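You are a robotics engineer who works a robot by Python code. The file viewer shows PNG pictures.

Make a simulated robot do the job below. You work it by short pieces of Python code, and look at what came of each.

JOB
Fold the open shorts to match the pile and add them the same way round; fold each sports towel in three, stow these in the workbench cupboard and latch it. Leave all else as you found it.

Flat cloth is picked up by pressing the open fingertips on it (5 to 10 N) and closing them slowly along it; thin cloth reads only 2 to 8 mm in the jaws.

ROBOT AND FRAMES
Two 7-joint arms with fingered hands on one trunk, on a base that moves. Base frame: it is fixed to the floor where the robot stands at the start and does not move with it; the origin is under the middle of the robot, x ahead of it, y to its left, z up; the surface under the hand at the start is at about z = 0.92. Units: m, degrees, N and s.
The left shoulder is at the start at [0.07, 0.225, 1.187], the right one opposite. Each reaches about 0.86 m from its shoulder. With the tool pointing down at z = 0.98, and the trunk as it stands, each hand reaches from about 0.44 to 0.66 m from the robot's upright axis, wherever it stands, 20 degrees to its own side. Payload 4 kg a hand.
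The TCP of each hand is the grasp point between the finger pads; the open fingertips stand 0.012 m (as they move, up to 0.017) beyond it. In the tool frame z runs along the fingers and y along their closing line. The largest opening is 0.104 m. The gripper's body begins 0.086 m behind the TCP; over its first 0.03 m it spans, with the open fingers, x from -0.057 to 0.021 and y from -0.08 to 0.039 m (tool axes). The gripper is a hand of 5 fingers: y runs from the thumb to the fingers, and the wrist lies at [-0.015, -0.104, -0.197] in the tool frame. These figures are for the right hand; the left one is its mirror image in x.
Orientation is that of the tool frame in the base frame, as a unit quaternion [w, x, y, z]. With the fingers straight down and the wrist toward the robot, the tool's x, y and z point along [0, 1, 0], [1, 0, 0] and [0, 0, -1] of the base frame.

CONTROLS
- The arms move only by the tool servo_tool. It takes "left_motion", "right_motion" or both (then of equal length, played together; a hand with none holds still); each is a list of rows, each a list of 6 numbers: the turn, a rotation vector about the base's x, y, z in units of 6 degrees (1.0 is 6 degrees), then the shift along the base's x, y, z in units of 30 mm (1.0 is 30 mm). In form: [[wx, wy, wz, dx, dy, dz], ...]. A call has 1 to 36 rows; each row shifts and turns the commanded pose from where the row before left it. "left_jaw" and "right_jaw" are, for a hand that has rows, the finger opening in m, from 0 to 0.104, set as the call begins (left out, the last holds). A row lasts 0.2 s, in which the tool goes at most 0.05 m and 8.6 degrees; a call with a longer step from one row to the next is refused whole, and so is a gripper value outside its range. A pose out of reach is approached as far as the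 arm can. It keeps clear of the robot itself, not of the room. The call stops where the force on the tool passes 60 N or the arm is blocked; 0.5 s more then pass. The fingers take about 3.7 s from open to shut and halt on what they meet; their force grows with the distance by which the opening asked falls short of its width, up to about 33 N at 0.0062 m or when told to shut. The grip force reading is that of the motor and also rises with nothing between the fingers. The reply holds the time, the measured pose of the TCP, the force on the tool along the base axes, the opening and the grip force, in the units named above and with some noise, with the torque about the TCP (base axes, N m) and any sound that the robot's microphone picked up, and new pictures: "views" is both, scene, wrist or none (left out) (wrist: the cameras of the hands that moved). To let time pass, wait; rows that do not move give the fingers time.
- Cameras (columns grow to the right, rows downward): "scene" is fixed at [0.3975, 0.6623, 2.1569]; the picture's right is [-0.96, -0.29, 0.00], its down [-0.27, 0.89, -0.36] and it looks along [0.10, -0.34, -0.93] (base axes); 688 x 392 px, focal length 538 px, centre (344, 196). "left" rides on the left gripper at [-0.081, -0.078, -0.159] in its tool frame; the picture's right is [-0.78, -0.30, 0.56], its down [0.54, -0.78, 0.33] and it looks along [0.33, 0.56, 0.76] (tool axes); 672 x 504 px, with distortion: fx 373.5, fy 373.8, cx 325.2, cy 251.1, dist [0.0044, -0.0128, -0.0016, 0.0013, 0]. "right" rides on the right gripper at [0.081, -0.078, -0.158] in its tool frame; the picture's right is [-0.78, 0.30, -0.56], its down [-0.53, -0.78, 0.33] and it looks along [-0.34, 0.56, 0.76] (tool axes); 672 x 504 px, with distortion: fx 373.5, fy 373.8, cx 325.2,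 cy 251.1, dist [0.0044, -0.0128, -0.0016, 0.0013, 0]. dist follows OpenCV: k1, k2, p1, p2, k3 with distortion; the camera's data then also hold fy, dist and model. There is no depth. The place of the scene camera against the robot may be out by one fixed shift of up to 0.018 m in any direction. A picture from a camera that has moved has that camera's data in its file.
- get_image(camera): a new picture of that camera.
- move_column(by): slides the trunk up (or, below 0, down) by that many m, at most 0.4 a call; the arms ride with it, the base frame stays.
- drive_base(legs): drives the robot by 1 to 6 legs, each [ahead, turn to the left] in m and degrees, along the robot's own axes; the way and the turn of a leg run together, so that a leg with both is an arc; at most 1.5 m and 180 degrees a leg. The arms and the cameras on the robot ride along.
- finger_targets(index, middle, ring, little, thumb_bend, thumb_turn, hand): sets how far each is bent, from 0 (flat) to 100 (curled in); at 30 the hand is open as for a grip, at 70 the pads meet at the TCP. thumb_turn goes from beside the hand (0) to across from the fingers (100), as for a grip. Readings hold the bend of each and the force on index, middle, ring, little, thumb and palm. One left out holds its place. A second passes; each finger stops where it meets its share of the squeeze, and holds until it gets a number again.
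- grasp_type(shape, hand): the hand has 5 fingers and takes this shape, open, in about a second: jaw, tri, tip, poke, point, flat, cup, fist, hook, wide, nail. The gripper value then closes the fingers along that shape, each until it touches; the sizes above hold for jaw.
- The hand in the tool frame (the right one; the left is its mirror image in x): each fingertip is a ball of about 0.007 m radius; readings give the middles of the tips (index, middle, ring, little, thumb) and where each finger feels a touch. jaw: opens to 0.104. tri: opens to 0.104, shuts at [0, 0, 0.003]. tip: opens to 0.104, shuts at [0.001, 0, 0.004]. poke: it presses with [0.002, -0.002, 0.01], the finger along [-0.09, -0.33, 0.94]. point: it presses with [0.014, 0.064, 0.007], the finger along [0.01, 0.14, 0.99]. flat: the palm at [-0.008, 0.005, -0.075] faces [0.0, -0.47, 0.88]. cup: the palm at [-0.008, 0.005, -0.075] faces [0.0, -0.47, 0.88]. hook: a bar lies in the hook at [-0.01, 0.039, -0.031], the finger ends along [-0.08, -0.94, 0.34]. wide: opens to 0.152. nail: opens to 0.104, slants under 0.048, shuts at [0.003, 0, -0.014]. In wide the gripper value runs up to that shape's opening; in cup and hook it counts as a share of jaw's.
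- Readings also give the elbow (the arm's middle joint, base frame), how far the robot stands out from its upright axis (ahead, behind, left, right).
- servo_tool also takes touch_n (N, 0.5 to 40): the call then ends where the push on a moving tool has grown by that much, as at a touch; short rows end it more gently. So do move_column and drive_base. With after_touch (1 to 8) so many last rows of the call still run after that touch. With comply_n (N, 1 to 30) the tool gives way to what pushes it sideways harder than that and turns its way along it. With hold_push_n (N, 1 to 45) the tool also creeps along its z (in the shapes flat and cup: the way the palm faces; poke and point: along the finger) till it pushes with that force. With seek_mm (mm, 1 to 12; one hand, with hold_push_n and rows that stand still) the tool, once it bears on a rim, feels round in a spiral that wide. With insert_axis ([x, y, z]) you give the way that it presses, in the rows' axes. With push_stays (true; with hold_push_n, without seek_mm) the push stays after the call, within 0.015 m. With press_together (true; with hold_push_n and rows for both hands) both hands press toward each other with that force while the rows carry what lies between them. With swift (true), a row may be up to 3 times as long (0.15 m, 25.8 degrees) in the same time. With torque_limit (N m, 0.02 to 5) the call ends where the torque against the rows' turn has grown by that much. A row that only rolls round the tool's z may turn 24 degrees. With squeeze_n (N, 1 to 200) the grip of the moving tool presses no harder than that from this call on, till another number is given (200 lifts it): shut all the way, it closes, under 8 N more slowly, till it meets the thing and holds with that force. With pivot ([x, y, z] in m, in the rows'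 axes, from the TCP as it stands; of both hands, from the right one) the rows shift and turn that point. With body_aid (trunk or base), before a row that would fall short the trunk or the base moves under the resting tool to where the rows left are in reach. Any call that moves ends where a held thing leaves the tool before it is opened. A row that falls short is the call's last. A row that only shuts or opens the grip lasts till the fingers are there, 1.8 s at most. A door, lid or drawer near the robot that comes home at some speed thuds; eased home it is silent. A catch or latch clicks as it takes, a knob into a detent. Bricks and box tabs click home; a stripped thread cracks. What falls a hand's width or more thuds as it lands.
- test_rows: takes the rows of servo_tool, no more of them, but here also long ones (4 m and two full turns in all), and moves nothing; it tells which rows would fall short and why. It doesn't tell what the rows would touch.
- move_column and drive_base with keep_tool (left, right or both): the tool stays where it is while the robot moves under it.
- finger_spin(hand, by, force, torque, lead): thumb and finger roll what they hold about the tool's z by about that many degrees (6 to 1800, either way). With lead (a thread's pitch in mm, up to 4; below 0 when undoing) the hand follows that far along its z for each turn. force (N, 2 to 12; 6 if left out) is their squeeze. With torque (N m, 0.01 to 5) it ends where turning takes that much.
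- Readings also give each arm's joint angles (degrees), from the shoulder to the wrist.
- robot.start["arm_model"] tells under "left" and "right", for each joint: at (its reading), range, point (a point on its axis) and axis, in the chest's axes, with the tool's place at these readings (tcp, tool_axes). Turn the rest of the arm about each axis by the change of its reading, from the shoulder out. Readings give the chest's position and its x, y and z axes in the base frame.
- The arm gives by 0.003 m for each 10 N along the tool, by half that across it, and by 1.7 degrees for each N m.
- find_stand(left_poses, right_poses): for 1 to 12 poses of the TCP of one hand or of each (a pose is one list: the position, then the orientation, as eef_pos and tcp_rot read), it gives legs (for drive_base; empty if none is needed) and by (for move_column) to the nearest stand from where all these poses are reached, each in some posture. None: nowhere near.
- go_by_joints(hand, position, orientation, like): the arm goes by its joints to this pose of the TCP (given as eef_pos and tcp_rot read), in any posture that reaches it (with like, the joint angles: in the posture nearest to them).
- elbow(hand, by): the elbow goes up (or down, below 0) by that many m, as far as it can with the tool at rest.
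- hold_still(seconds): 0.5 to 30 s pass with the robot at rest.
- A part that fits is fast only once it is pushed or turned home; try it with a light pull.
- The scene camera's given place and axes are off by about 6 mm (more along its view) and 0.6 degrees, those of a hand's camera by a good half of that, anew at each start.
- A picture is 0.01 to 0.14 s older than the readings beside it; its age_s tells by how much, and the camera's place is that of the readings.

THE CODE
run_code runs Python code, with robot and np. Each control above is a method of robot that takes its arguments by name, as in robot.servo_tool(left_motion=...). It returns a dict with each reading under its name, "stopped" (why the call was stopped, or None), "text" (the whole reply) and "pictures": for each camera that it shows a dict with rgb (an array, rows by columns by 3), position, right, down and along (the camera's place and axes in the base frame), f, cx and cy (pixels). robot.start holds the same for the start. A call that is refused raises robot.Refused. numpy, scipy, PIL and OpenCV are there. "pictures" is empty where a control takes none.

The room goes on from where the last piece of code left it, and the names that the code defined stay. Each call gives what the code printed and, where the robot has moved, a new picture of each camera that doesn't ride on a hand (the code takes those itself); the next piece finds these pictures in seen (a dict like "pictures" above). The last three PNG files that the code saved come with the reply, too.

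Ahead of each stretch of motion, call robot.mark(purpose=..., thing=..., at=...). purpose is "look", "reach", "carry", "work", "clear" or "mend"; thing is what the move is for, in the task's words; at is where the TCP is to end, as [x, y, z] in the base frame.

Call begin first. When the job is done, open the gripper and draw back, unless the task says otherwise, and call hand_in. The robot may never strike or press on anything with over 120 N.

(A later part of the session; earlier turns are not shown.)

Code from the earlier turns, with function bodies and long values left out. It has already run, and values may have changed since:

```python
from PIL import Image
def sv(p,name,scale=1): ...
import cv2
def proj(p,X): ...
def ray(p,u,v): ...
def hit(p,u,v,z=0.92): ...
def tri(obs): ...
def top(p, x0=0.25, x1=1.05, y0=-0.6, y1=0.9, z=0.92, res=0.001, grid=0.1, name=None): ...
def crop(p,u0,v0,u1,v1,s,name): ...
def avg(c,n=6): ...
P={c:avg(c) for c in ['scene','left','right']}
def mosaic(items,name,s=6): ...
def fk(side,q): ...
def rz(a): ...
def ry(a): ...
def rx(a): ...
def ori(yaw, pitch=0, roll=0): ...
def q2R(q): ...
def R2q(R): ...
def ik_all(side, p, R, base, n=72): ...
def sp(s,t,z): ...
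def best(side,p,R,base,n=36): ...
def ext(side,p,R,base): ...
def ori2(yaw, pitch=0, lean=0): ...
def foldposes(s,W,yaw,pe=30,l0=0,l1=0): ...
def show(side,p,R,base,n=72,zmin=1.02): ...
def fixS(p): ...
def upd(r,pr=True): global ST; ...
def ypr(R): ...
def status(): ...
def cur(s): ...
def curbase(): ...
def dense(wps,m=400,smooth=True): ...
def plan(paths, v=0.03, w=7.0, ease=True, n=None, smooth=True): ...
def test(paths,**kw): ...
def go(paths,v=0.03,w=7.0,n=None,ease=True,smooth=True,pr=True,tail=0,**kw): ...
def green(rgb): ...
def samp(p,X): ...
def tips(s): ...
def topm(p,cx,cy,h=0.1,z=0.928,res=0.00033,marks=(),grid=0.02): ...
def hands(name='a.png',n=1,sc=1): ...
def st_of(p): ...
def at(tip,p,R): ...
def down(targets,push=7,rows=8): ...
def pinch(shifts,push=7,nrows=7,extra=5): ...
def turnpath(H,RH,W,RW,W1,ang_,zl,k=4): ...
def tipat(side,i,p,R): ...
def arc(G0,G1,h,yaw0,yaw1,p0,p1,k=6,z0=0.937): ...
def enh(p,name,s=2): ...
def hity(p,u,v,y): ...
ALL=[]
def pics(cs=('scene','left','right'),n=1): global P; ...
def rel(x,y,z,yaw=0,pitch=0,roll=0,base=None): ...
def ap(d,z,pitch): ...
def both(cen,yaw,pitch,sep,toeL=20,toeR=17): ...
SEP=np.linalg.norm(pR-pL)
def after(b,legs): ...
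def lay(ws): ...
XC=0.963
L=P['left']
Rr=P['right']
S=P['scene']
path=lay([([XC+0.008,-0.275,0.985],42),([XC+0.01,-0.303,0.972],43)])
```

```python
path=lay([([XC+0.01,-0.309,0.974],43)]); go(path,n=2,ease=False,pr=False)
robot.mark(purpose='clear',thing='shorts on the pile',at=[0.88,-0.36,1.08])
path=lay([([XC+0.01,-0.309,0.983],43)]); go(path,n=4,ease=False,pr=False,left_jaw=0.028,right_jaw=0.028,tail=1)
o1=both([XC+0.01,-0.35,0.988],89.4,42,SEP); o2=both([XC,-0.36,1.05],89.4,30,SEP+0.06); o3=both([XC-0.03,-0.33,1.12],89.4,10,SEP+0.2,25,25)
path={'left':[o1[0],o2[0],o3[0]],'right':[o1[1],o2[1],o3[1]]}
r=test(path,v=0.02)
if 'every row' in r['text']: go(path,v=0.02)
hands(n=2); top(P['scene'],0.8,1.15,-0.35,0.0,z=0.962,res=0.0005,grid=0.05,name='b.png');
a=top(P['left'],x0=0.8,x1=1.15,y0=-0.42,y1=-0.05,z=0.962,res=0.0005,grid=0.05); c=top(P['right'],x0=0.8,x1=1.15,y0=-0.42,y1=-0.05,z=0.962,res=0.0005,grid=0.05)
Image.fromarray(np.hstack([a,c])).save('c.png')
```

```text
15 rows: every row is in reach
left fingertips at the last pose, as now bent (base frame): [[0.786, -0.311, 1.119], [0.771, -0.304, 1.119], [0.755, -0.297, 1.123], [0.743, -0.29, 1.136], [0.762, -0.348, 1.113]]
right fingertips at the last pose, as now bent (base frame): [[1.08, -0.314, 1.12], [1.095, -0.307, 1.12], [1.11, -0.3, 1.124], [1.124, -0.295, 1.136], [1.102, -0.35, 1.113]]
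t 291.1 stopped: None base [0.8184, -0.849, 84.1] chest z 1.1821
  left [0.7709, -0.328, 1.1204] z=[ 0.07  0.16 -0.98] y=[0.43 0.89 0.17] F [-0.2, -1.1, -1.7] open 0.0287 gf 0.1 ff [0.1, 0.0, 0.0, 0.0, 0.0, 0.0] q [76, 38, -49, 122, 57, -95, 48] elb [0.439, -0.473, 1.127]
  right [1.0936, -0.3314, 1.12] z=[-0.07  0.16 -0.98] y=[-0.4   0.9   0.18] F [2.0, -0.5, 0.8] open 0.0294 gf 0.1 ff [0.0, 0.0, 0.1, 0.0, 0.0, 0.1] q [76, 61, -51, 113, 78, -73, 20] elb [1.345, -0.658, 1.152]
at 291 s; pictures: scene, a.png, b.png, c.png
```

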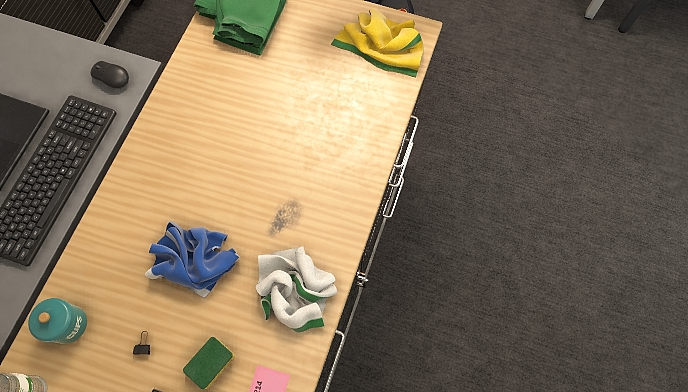

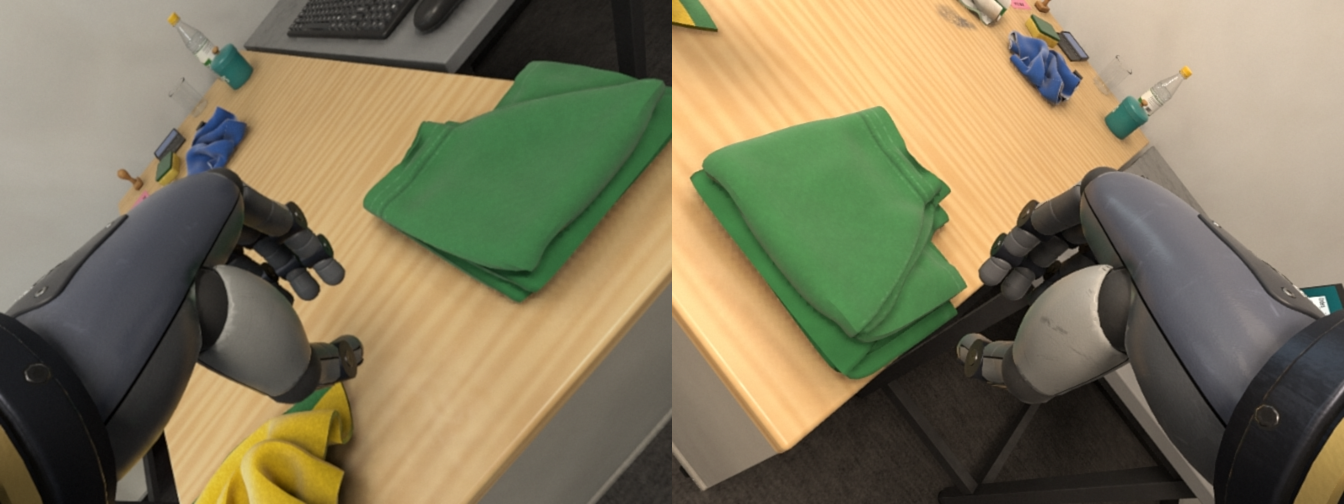

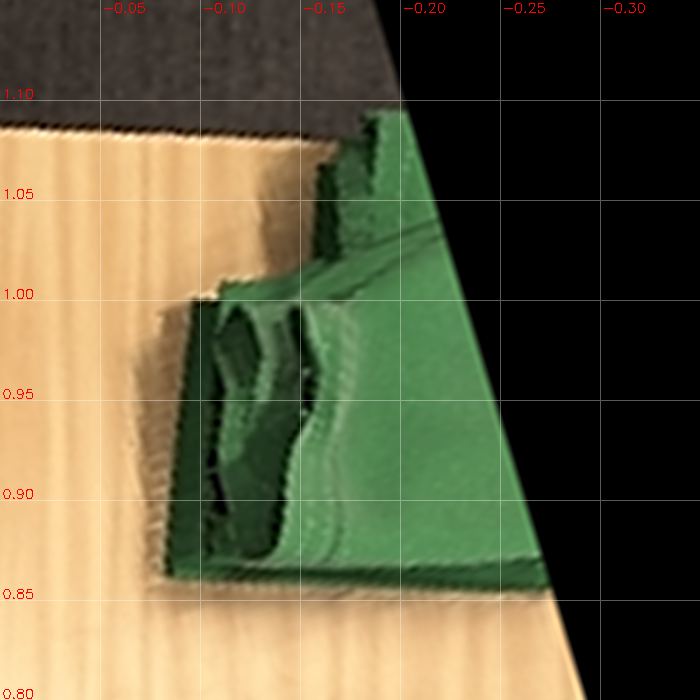

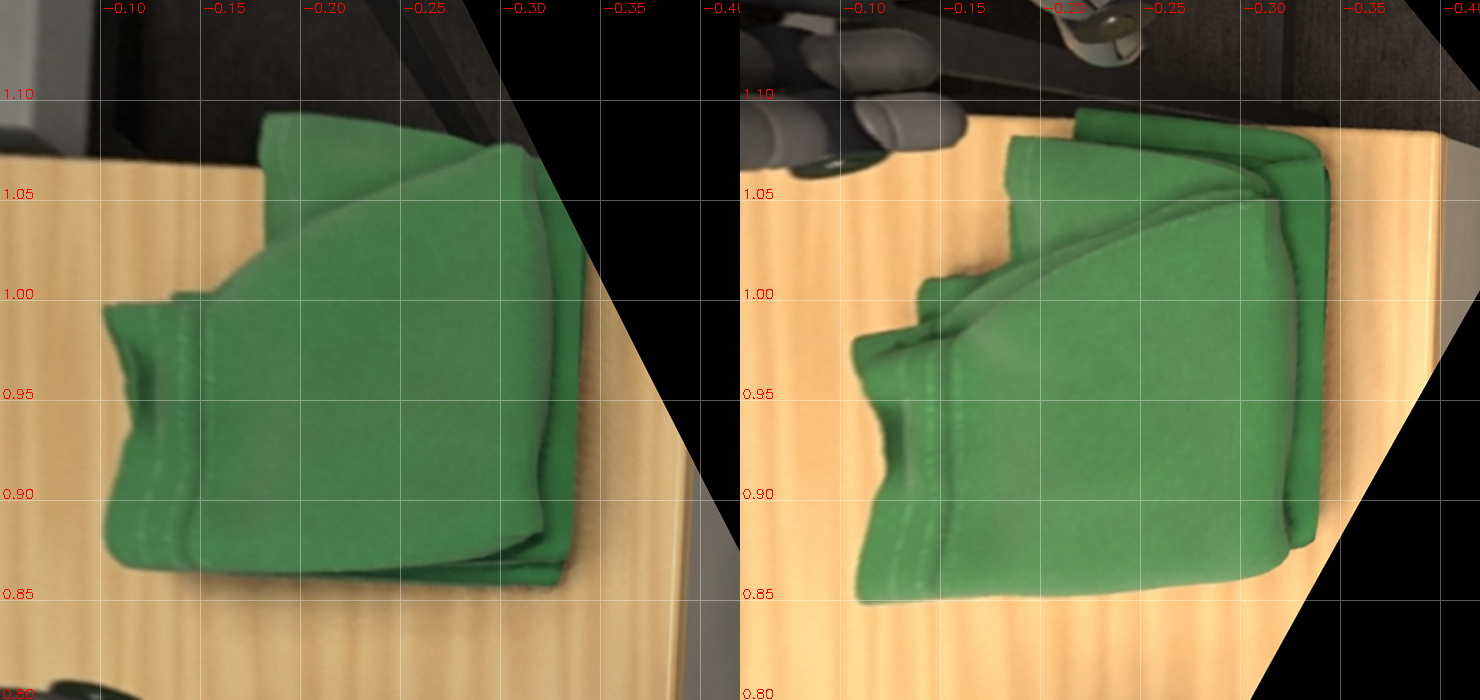

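```python
Pshorts=dict(P)
legs=[[0.225,96],[0.33,0],[1.10,-90],[0.157,-92]]
b=curbase()
for i in range(1,5): print(np.round(after(b,legs[:i]),3))
robot.mark(purpose='reach',thing='sports towels',at=[0.6,0.3,1.12])
upd(robot.drive_base(legs=legs[:2]))
```

```text
[  0.685  -0.701 180.1     1.182]
[  0.355  -0.701 180.1     1.182]
[-3.470e-01 -2.000e-03  9.010e+01  1.182e+00]
[-0.246  0.095 -1.9    1.182]
t 297.9 stopped: None base [0.3515, -0.6963, 179.5] chest z 1.1821
  left [-0.1587, -0.7882, 1.1204] z=[-0.17  0.06 -0.98] y=[-0.92  0.35  0.18] F [0.2, -1.6, -0.6] open 0.0287 gf 0.1 ff [0.0, 0.1, 0.0, 0.0, 0.1, 0.1] q [75, 38, -49, 122, 56, -95, 48] elb [0.015, -1.106, 1.127]
  right [-0.185, -0.467, 1.1207] z=[-0.16 -0.09 -0.98] y=[-0.86 -0.48  0.18] F [0.9, 2.1, 2.6] open 0.0294 gf 0.1 ff [0.0, 0.0, 0.1, 0.0, 0.0, 0.0] q [76, 61, -51, 113, 78, -73, 20] elb [0.116, -0.187, 1.152]
at 298 s; pictures: scene
```

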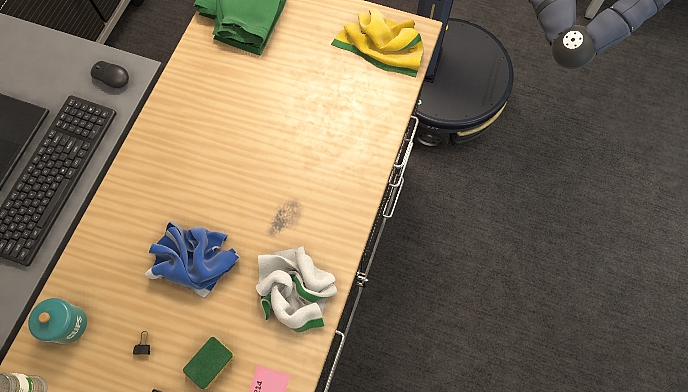

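```python
upd(robot.drive_base(legs=[[1.08,-89.5],[0.157,-92]]))
hands(n=4,sc=1.4); Pcup=dict(P)
```

```text
t 307.5 stopped: None base [-0.1837, 0.0905, -3.9] chest z 1.1821
  left [0.3307, 0.1554, 1.1198] z=[ 0.16 -0.07 -0.98] y=[ 0.9  -0.4   0.18] F [-0.1, 0.7, -1.1] open 0.0287 gf 0.1 ff [0.0, 0.0, 0.0, 0.0, 0.0, 0.1] q [75, 38, -49, 122, 56, -95, 48] elb [0.176, 0.483, 1.126]
  right [0.3378, -0.1667, 1.1203] z=[ 0.16  0.08 -0.98] y=[0.89 0.43 0.18] F [-0.1, -0.1, 2.3] open 0.0294 gf 0.0 ff [0.0, 0.1, 0.0, 0.1, 0.1, 0.1] q [76, 60, -51, 113, 78, -73, 20] elb [0.019, -0.428, 1.151]
at 308 s; pictures: scene, a.png
```

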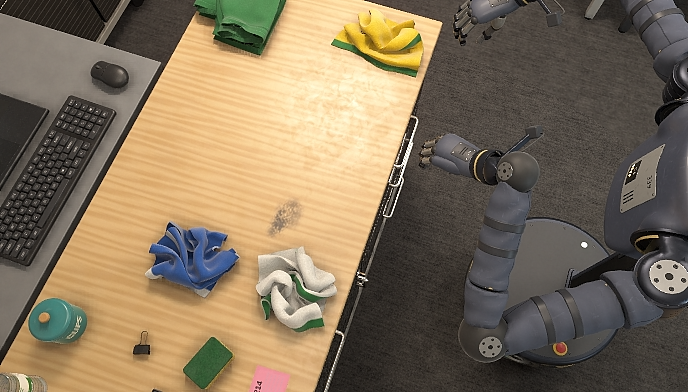

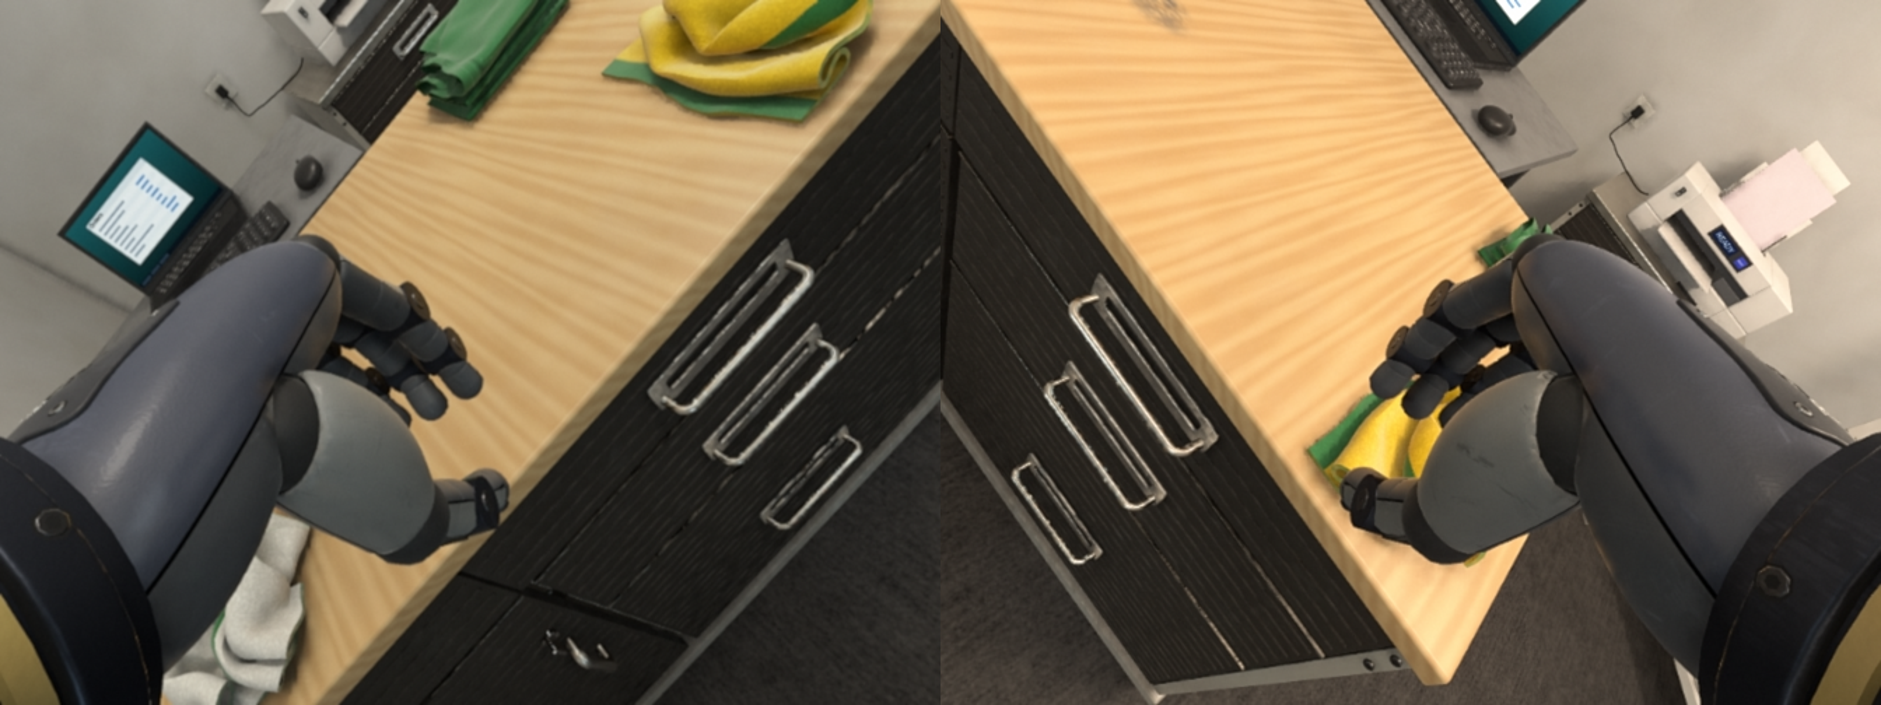

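```python
def XF(y): return 0.452+0.039*y   # front plane guess
def front(p,y0,y1,z0,z1,dx=0.0,res=0.001,grid=0.1,gam=0.6):
    ys=np.arange(y1,y0,-res); zs=np.arange(z1,z0,-res); Y,Zz=np.meshgrid(ys,zs)
    uv=np.nan_to_num(proj(p,np.stack([XF(Y)+dx,Y,Zz],-1)),nan=-10).astype(np.float32)
    im=cv2.remap(p['rgb'],uv[...,0],uv[...,1],cv2.INTER_CUBIC); im=(255*(im/255.)**gam).astype(np.uint8)
    if grid:
        ov=im.copy()
        for g in np.arange(np.ceil(z0/grid-1e-6)*grid,z1,grid): r=int(round((z1-g)/res)); cv2.line(ov,(0,r),(im.shape[1],r),(255,255,255),1)
        for g in np.arange(np.ceil(y0/grid-1e-6)*grid,y1,grid): c=int(round((y1-g)/res)); cv2.line(ov,(c,0),(c,im.shape[0]),(255,255,255),1)
        im=cv2.addWeighted(ov,0.25,im,0.75,0)
        for g in np.arange(np.ceil(z0/grid-1e-6)*grid,z1,grid): r=int(round((z1-g)/res)); cv2.putText(im,'%.2f'%g,(2,r-2),0,0.45,(255,255,0),1)
        for g in np.arange(np.ceil(y0/grid-1e-6)*grid,y1,grid): c=int(round((y1-g)/res)); cv2.putText(im,'%.2f'%g,(c+2,12),0,0.45,(255,255,0),1)
    return im
Image.fromarray(front(P['left'],-0.4,0.7,0.0,0.95)).save('a.png')
def gcrop(p,u0,v0,u1,v1,s,name,gam=0.6):
    q=dict(p); q['rgb']=(255*(p['rgb']/255.)**gam).astype(np.uint8); crop(q,u0,v0,u1,v1,s,name)
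pics(('left',),n=10); gcrop(P['left'],340,400,500,504,8,'b.png')
```

```text
at 308 s; pictures: a.png, b.png
```

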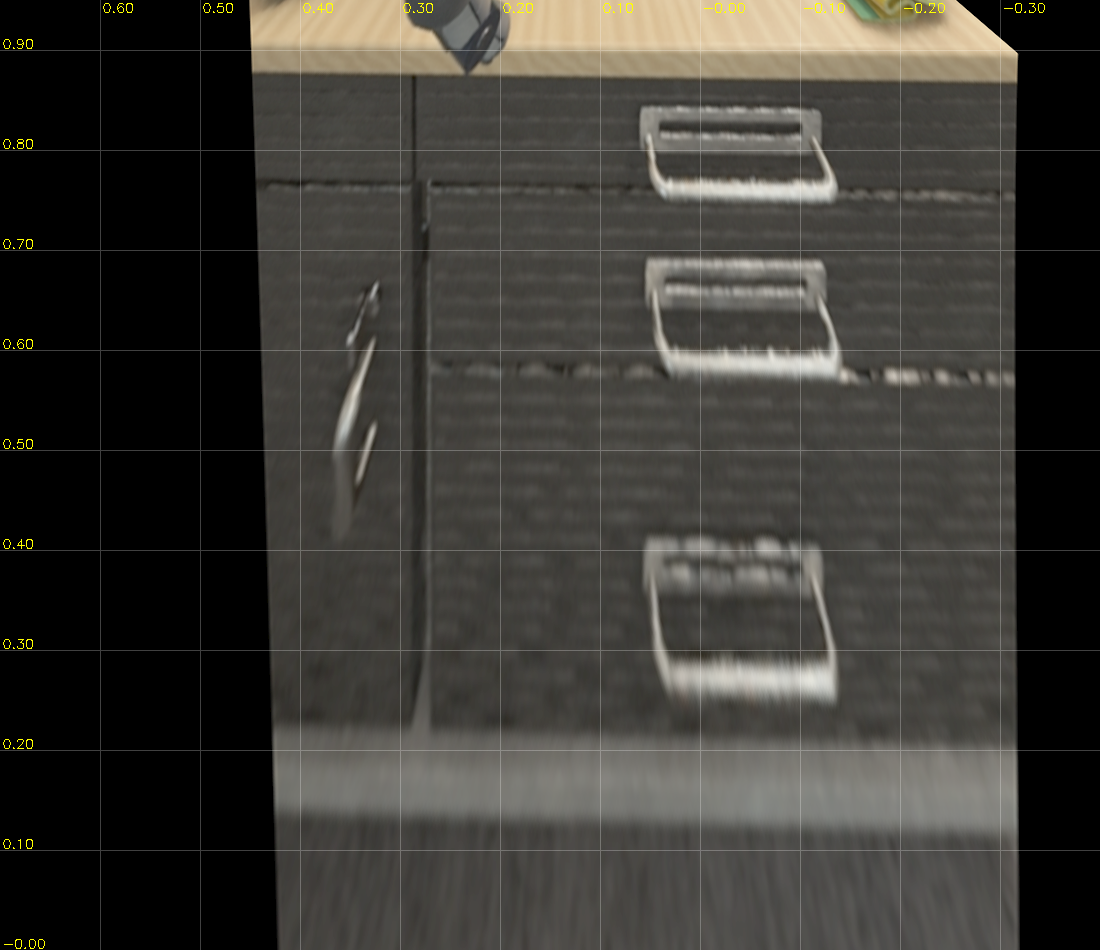

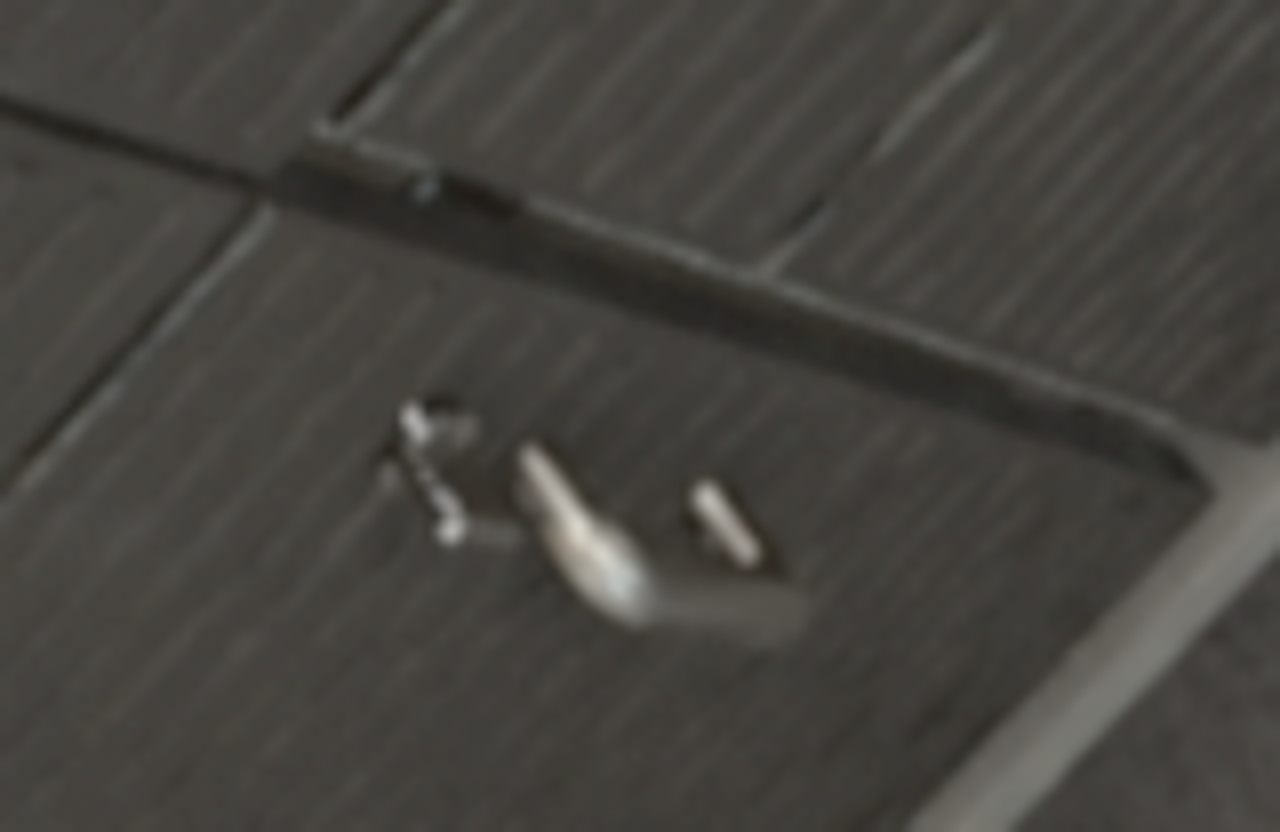

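```python
def legs_to(x,y,h):
    b=curbase(); dx,dy=x-b[0],y-b[1]; a=np.degrees(np.arctan2(dy,dx)); ch=np.hypot(dx,dy)
    w=lambda t:(t+180)%360-180
    t=2*w(h-a); L=ch if abs(t)<1e-6 else ch*(np.radians(t)/2)/np.sin(np.radians(t)/2)
    return [[0,round(w(a-t/2-b[2]),1)],[round(L,3),round(t,1)]]
lg=legs_to(0.115,-0.15,-8); print(lg)
robot.mark(purpose='reach',thing='yellow sports towel',at=[0.68,-0.19,1.0])
upd(robot.drive_base(legs=lg))
hands(n=3)
a=top(P['left'],0.4,0.8,-0.4,-0.05,z=0.925,res=0.0006,grid=0.05); c=top(P['right'],0.4,0.8,-0.4,-0.05,z=0.925,res=0.0006,grid=0.05); d=top(Pcup['scene'],0.4,0.8,-0.4,-0.05,z=0.925,res=0.0006,grid=0.05)
Image.fromarray(np.hstack([a,c,d])).save('b.png')
```

```text
[[0, np.float64(-65.8)], [np.float64(0.403), np.float64(61.7)]]
t 314.1 stopped: None base [0.107, -0.1591, -10.3] chest z 1.1821
  left [0.6286, -0.1549, 1.1201] z=[ 0.15 -0.09 -0.98] y=[ 0.85 -0.5   0.18] F [0.3, 1.1, -0.3] open 0.0287 gf 0.1 ff [0.0, 0.0, 0.0, 0.0, 0.0, 0.0] q [75, 38, -49, 122, 56, -95, 48] elb [0.51, 0.187, 1.126]
  right [0.6008, -0.476, 1.1201] z=[ 0.17  0.06 -0.98] y=[0.93 0.33 0.18] F [-1.3, -0.5, 1.7] open 0.0294 gf 0.0 ff [0.0, 0.1, 0.0, 0.0, 0.1, 0.1] q [76, 60, -50, 113, 78, -73, 20] elb [0.256, -0.701, 1.151]
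at 314 s; pictures: scene, a.png, b.png
```

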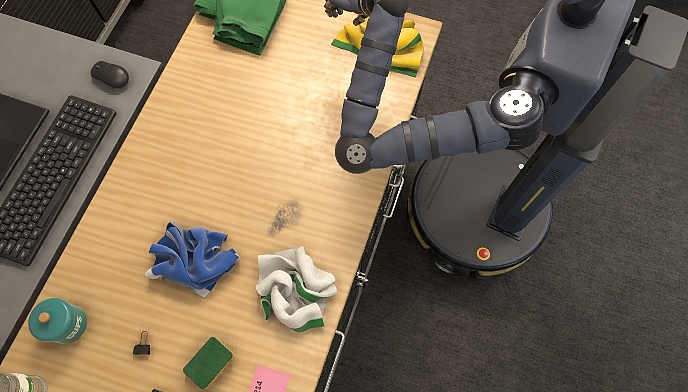

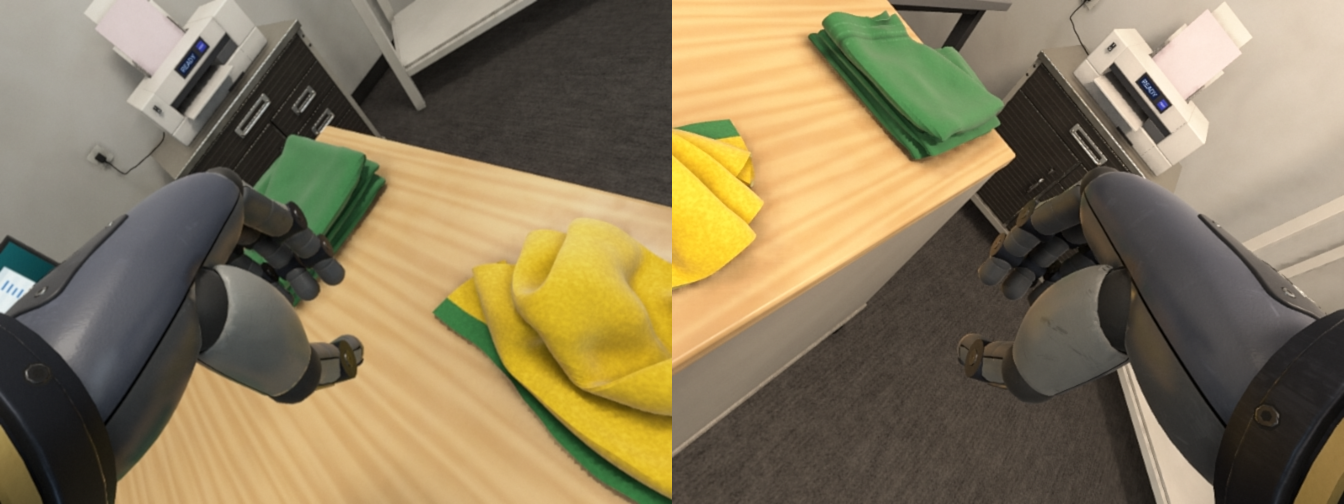

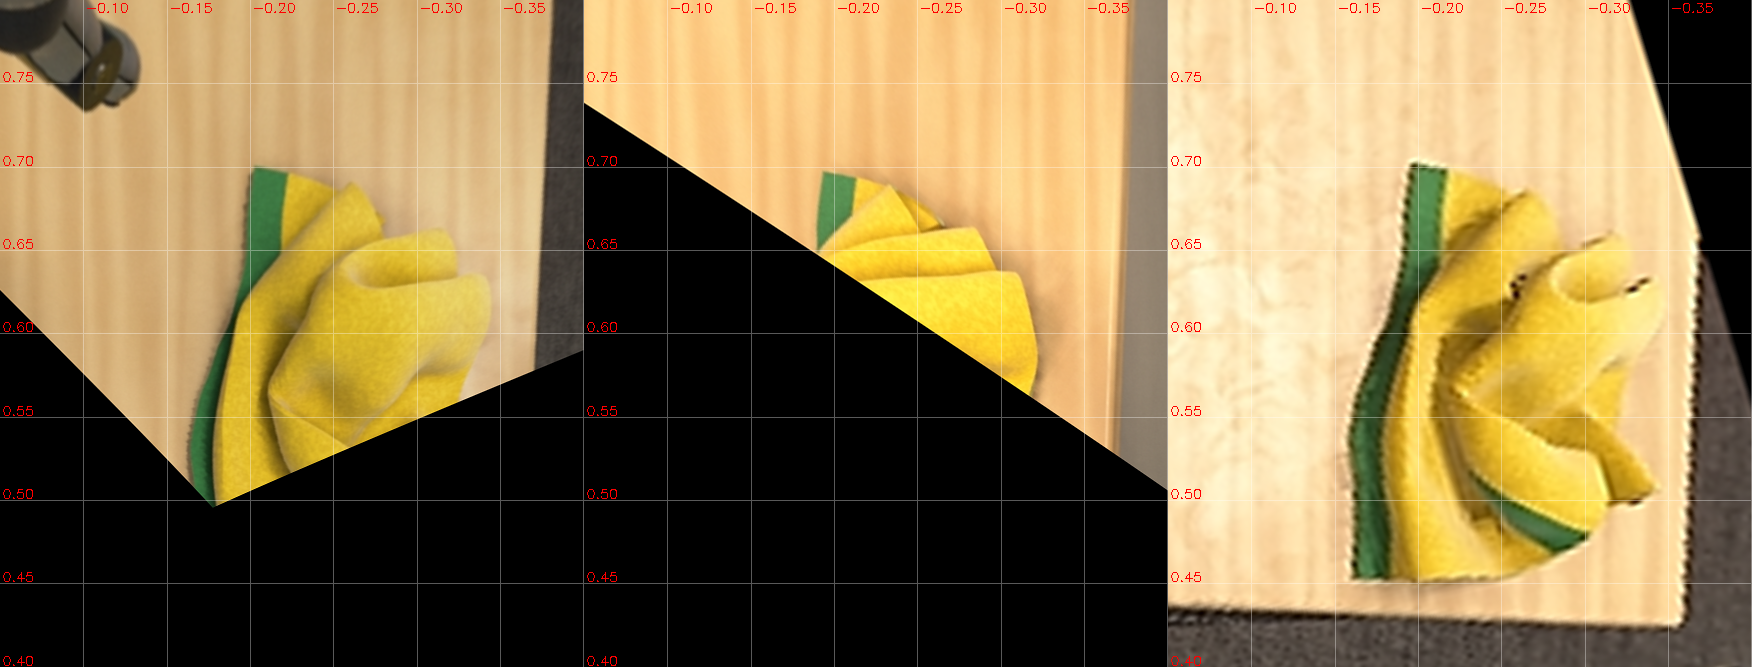

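```python
P=pics(['scene','left','right'],1) if True else None
status()
```

```text
t 314.1 stopped: None base [0.107, -0.1591, -10.3] chest z 1.1821
  left [0.6286, -0.1549, 1.1201] z=[ 0.15 -0.09 -0.98] y=[ 0.85 -0.5   0.18] F [0.3, 1.1, -0.3] open 0.0287 gf 0.1 ff [0.0, 0.0, 0.0, 0.0, 0.0, 0.0] q [75, 38, -49, 122, 56, -95, 48] elb [0.51, 0.187, 1.126]
  right [0.6008, -0.476, 1.1201] z=[ 0.17  0.06 -0.98] y=[0.93 0.33 0.18] F [-1.3, -0.5, 1.7] open 0.0294 gf 0.0 ff [0.0, 0.1, 0.0, 0.0, 0.1, 0.1] q [76, 60, -50, 113, 78, -73, 20] elb [0.256, -0.701, 1.151]
at 314 s; pictures: none, as the robot has not moved
```

```python
P=pics(('scene','left','right'),4)
top(P['scene'],0.3,1.15,-0.5,1.0,z=0.93,res=0.0012,name='t.png')
Image.fromarray(np.hstack([P['left']['rgb'],P['right']['rgb']])).save('a.png')
Image.fromarray(P['scene']['rgb']).resize((1376,784),Image.BICUBIC).save('s.png')
```

```text
at 314 s; pictures: t.png, a.png, s.png
```

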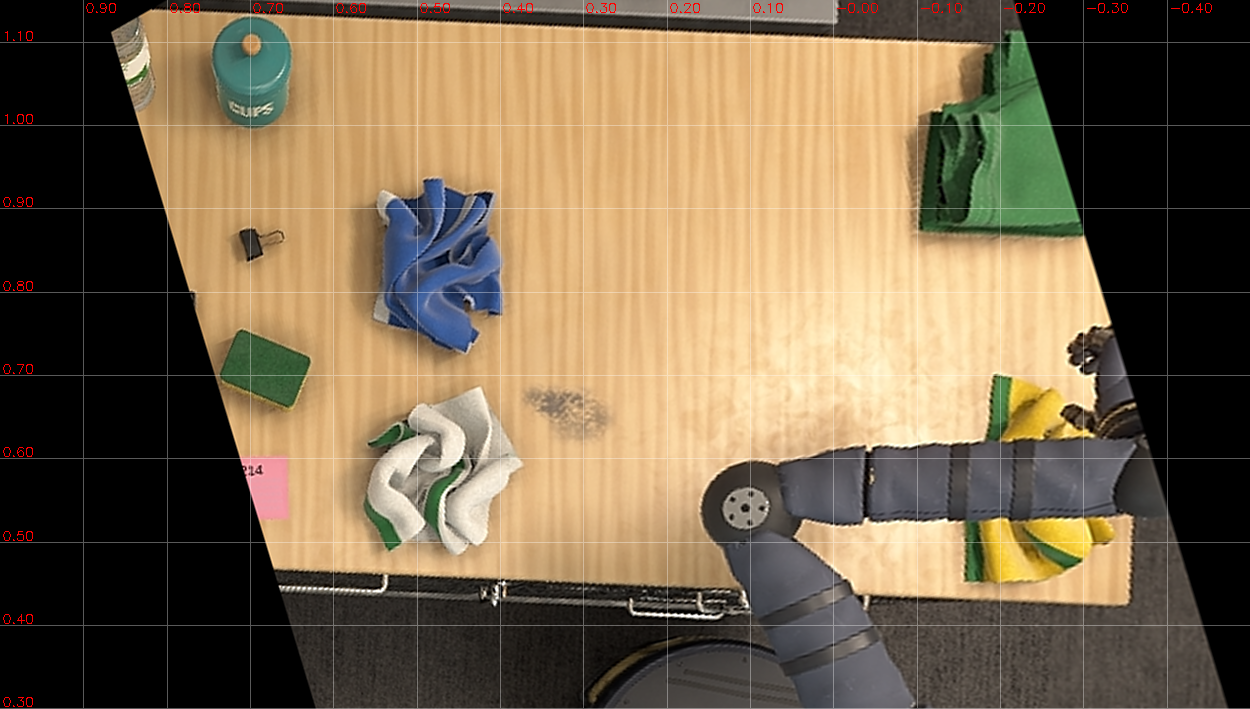

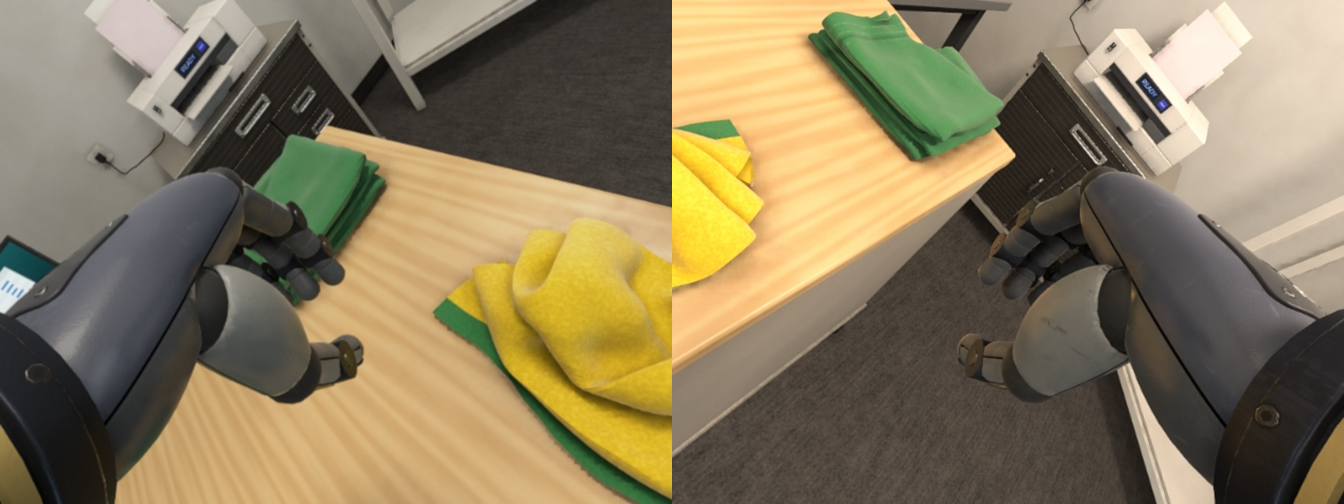

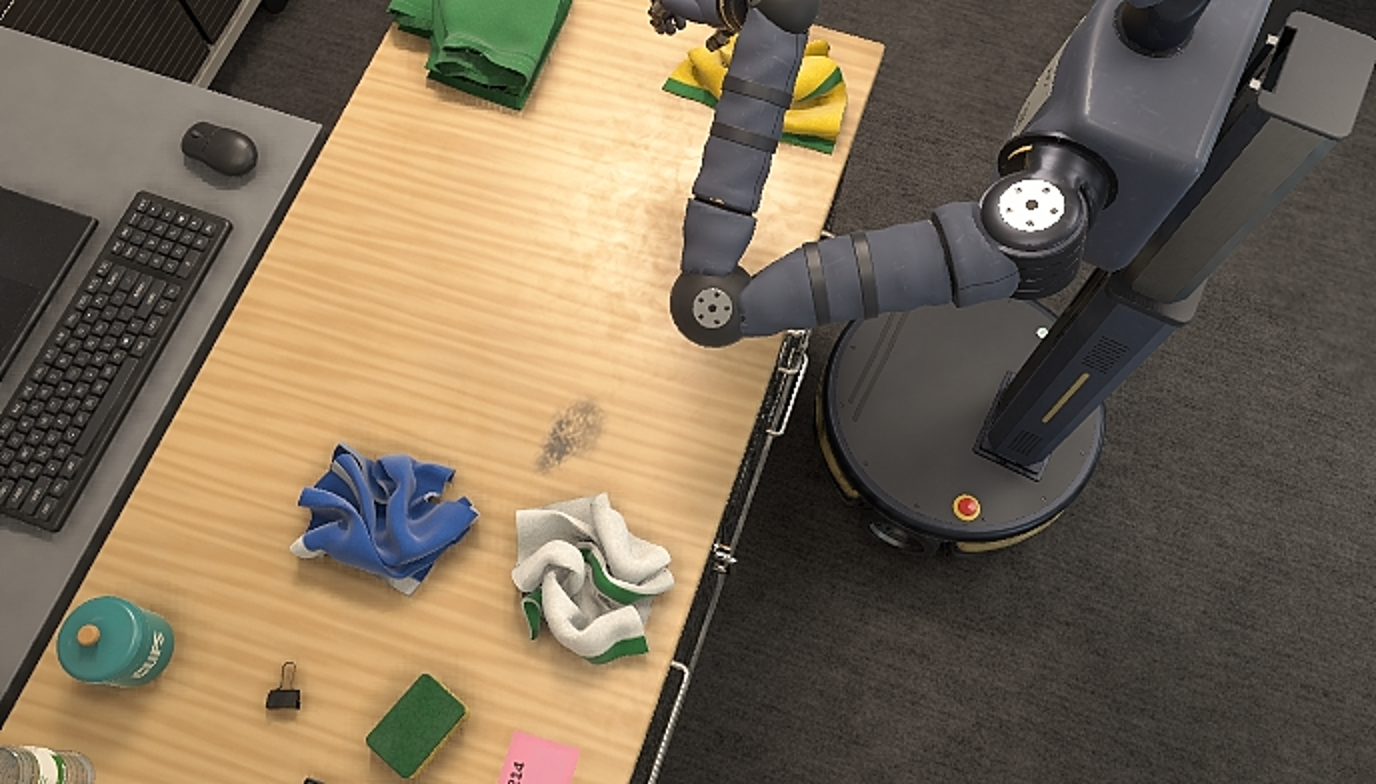

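```python
print(len(ALL))
cands=[]
for i,(c,p) in enumerate(ALL):
    uv=proj(p,np.array([[0.698,-0.197,0.925],[0.452,-0.161,0.925],[0.58,-0.26,0.95]]))
    ok=[(0<=u<672 and 0<=v<504) for u,v in np.nan_to_num(uv,nan=-5)]
    if sum(ok)>=2: cands.append(i); print(i,c,p['position'].round(2),ok)
```

```text
41
1 right [ 0.44 -0.02  1.27] [np.True_, np.True_, np.True_]
8 left [0.57 0.37 1.05] [np.True_, np.True_, np.True_]
10 left [0.57 0.34 1.05] [np.True_, np.True_, np.True_]
11 left [0.52 0.33 1.05] [np.True_, np.True_, np.True_]
13 right [ 0.44 -0.21  1.28] [np.True_, np.True_, np.True_]
15 left [0.54 0.42 1.04] [np.True_, np.True_, np.True_]
21 left [ 0.6  -0.32  1.29] [np.True_, np.True_, np.True_]
35 left [ 0.8  -0.46  1.26] [np.True_, np.False_, np.True_]
37 left [0.2  0.13 1.26] [np.True_, np.True_, np.True_]
38 right [ 0.21 -0.14  1.26] [np.True_, np.True_, np.True_]
39 left [ 0.5  -0.17  1.26] [np.True_, np.False_, np.True_]
at 314 s; pictures: none, as the robot has not moved
```

```python
ims=[top(ALL[i][1],0.40,0.76,-0.40,-0.10,z=0.925,res=0.0005,grid=0.05) for i in (1,13,21)]
Image.fromarray(np.hstack(ims)).save('a.png')
Image.fromarray(np.vstack([np.hstack([ALL[i][1]['rgb'] for i in (13,21)]),np.hstack([ALL[i][1]['rgb'] for i in (37,38)])])).save('b.png')
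```

```text
at 314 s; pictures: a.png, b.png
```

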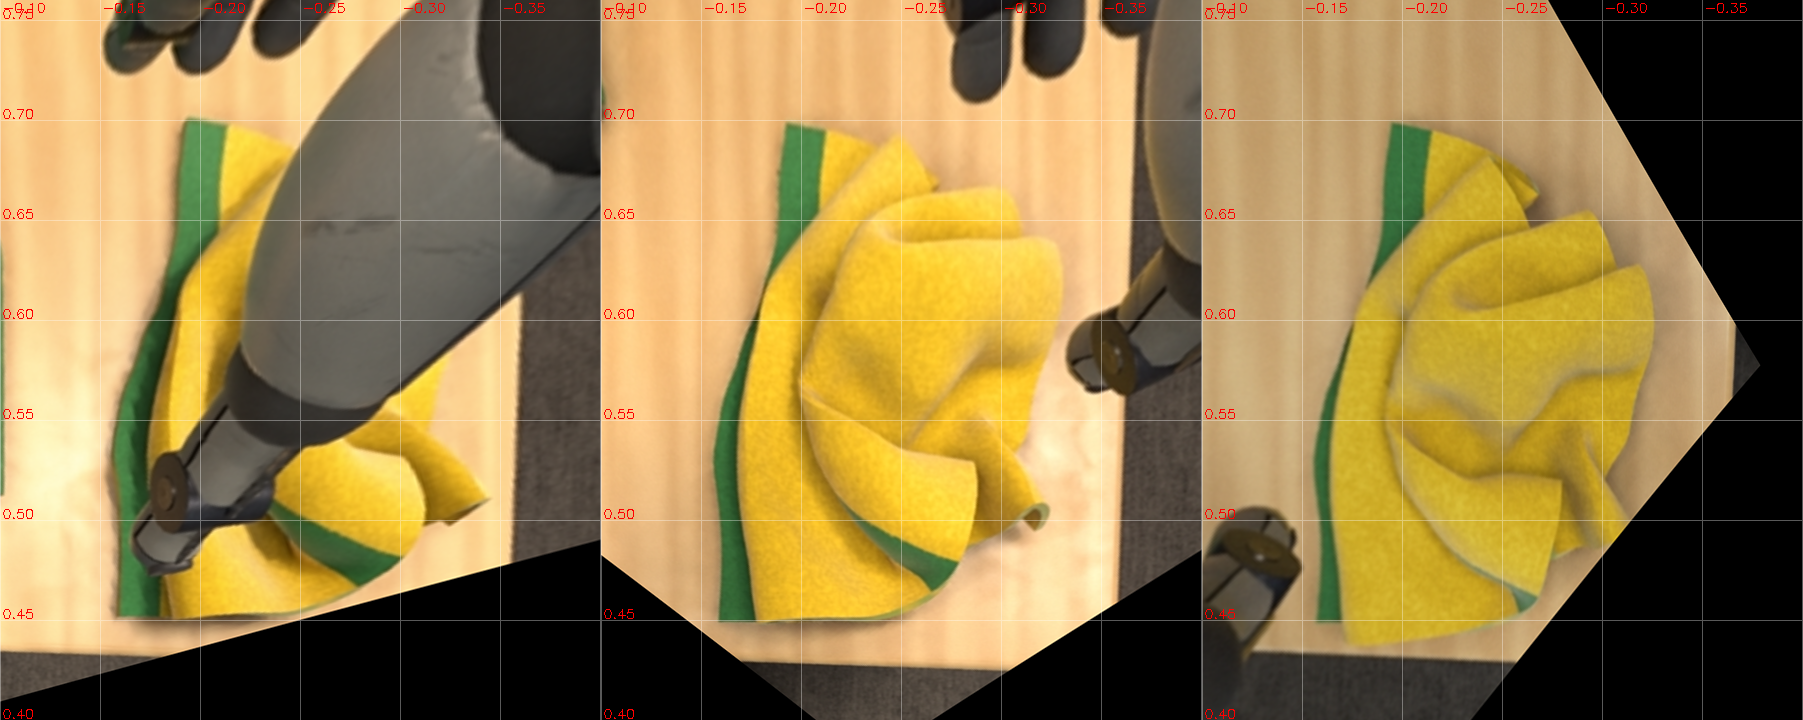

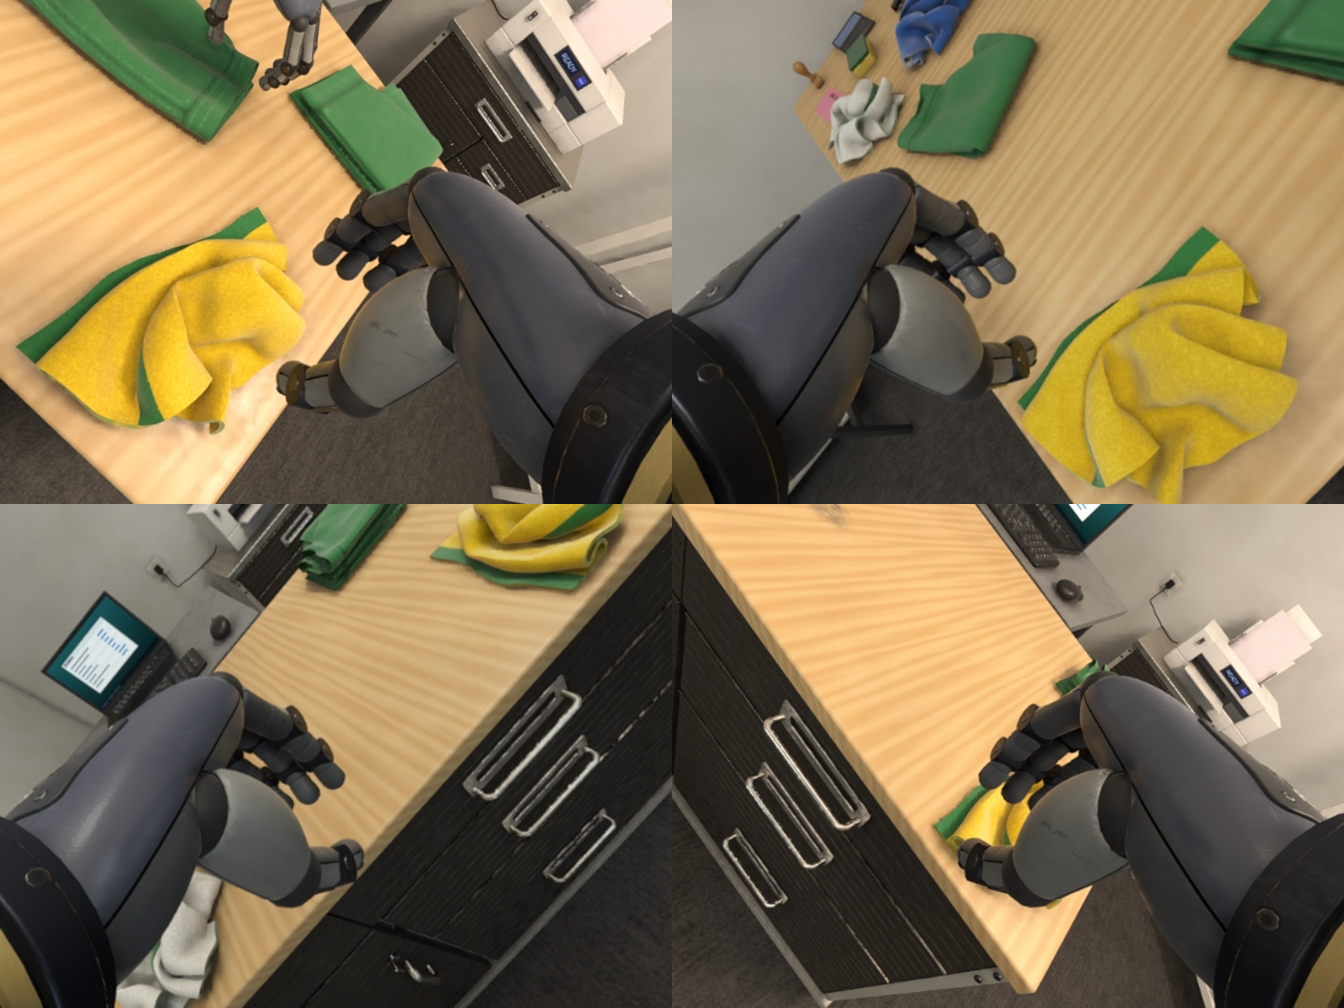

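```python
def zoom(p,X,h=110,sc=4):
    u,v=proj(p,np.array(X)); im=Image.fromarray(p['rgb']).crop((int(u-h),int(v-h),int(u+h),int(v+h)))
    return np.array(im.resize((int(2*h*sc),int(2*h*sc)),Image.BICUBIC))
c=[0.52,-0.25,0.95]
r1=np.hstack([zoom(ALL[i][1],c,100,3) for i in (1,13,21)])
r2=np.hstack([zoom(ALL[i][1],c,100,3) for i in (37,11,39)])
Image.fromarray(np.vstack([r1,r2])).save('a.png')
for yaw in (-100,-115,-130):
    for b in (curbase(),(0.107,-0.159,-25,1.182),(0.107,-0.159,-35,1.182)):
        print(yaw,b[2]); show('left',np.array([0.685,-0.21,0.935]),ori(yaw,0),b)
```

```text
-100 -10.3
left [ 0.685 -0.21   0.935] ext 0.529 m 46 [ 89.  29. -98.  76. -60.  57. 126.] elb [0.53 0.14 1.18]
left [ 0.685 -0.21   0.935] ext 0.529 m 52 [ 82.  29. -86.  76. 111. -63. -50.] elb [0.53 0.14 1.14]
-100 -25
left [ 0.685 -0.21   0.935] ext 0.472 m 40 [  94.   53. -104.   92.  -61.   51.  132.] elb [0.57 0.15 1.19]
left [ 0.685 -0.21   0.935] ext 0.472 m 52 [ 76.  53. -79.  92. 106. -61. -43.] elb [0.56 0.16 1.13]
-100 -35
left [ 0.685 -0.21   0.935] ext 0.438 m 38 [  98.   70. -109.  101.  -63.   50.  134.] elb [0.57 0.16 1.19]
left [ 0.685 -0.21   0.935] ext 0.438 m 43 [ 49.  66. -46. 101.  98. -69. -39.] elb [0.56 0.16 1.09]
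-115 -10.3
left [ 0.685 -0.21   0.935] ext 0.556 m 47 [ 88.  24. -97.  67. -53.  68. 108.] elb [0.54 0.11 1.17]
left [ 0.685 -0.21   0.935] ext 0.556 m 43 [ 83.  25. -86.  67. 117. -72. -68.] elb [0.54 0.11 1.14]
-115 -25
left [ 0.685 -0.21   0.935] ext 0.499 m 51 [ 88.  50. -95.  85. -58.  64. 115.] elb [0.57 0.14 1.17]
left [ 0.685 -0.21   0.935] ext 0.499 m 46 [ 83.  50. -88.  85. 118. -67. -63.] elb [0.57 0.14 1.15]
-115 -35
left [ 0.685 -0.21   0.935] ext 0.465 m 50 [ 79.  67. -84.  94. -63.  65. 119.] elb [0.58 0.14 1.16]
left [ 0.685 -0.21   0.935] ext 0.465 m 47 [ 79.  67. -84.  94. 117. -65. -61.] elb [0.58 0.14 1.16]
-130 -10.3
left [ 0.685 -0.21   0.935] ext 0.581 m 39 [  92.   18. -106.   57.  -42.   76.   90.] elb [0.55 0.07 1.19]
left [ 0.685 -0.21   0.935] ext 0.581 m 35 [ 88.  19. -95.  57. 129. -80. -87.] elb [0.55 0.08 1.17]
-130 -25
left [ 0.685 -0.21   0.935] ext 0.524 m 44 [  92.   45. -102.   78.  -49.   71.   98.] elb [0.58 0.11 1.18]
left [ 0.685 -0.21   0.935] ext 0.524 m 38 [ 83.  45. -88.  78. 122. -77. -78.] elb [0.58 0.11 1.15]
-130 -35
left [ 0.685 -0.21   0.935] ext 0.489 m 43 [ 88.  62. -95.  88. -55.  72. 102.] elb [0.6  0.12 1.17]
left [ 0.685 -0.21   0.935] ext 0.489 m 40 [ 80.  62. -85.  88. 121. -75. -76.] elb [0.59 0.12 1.16]
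at 314 s; pictures: a.png
```

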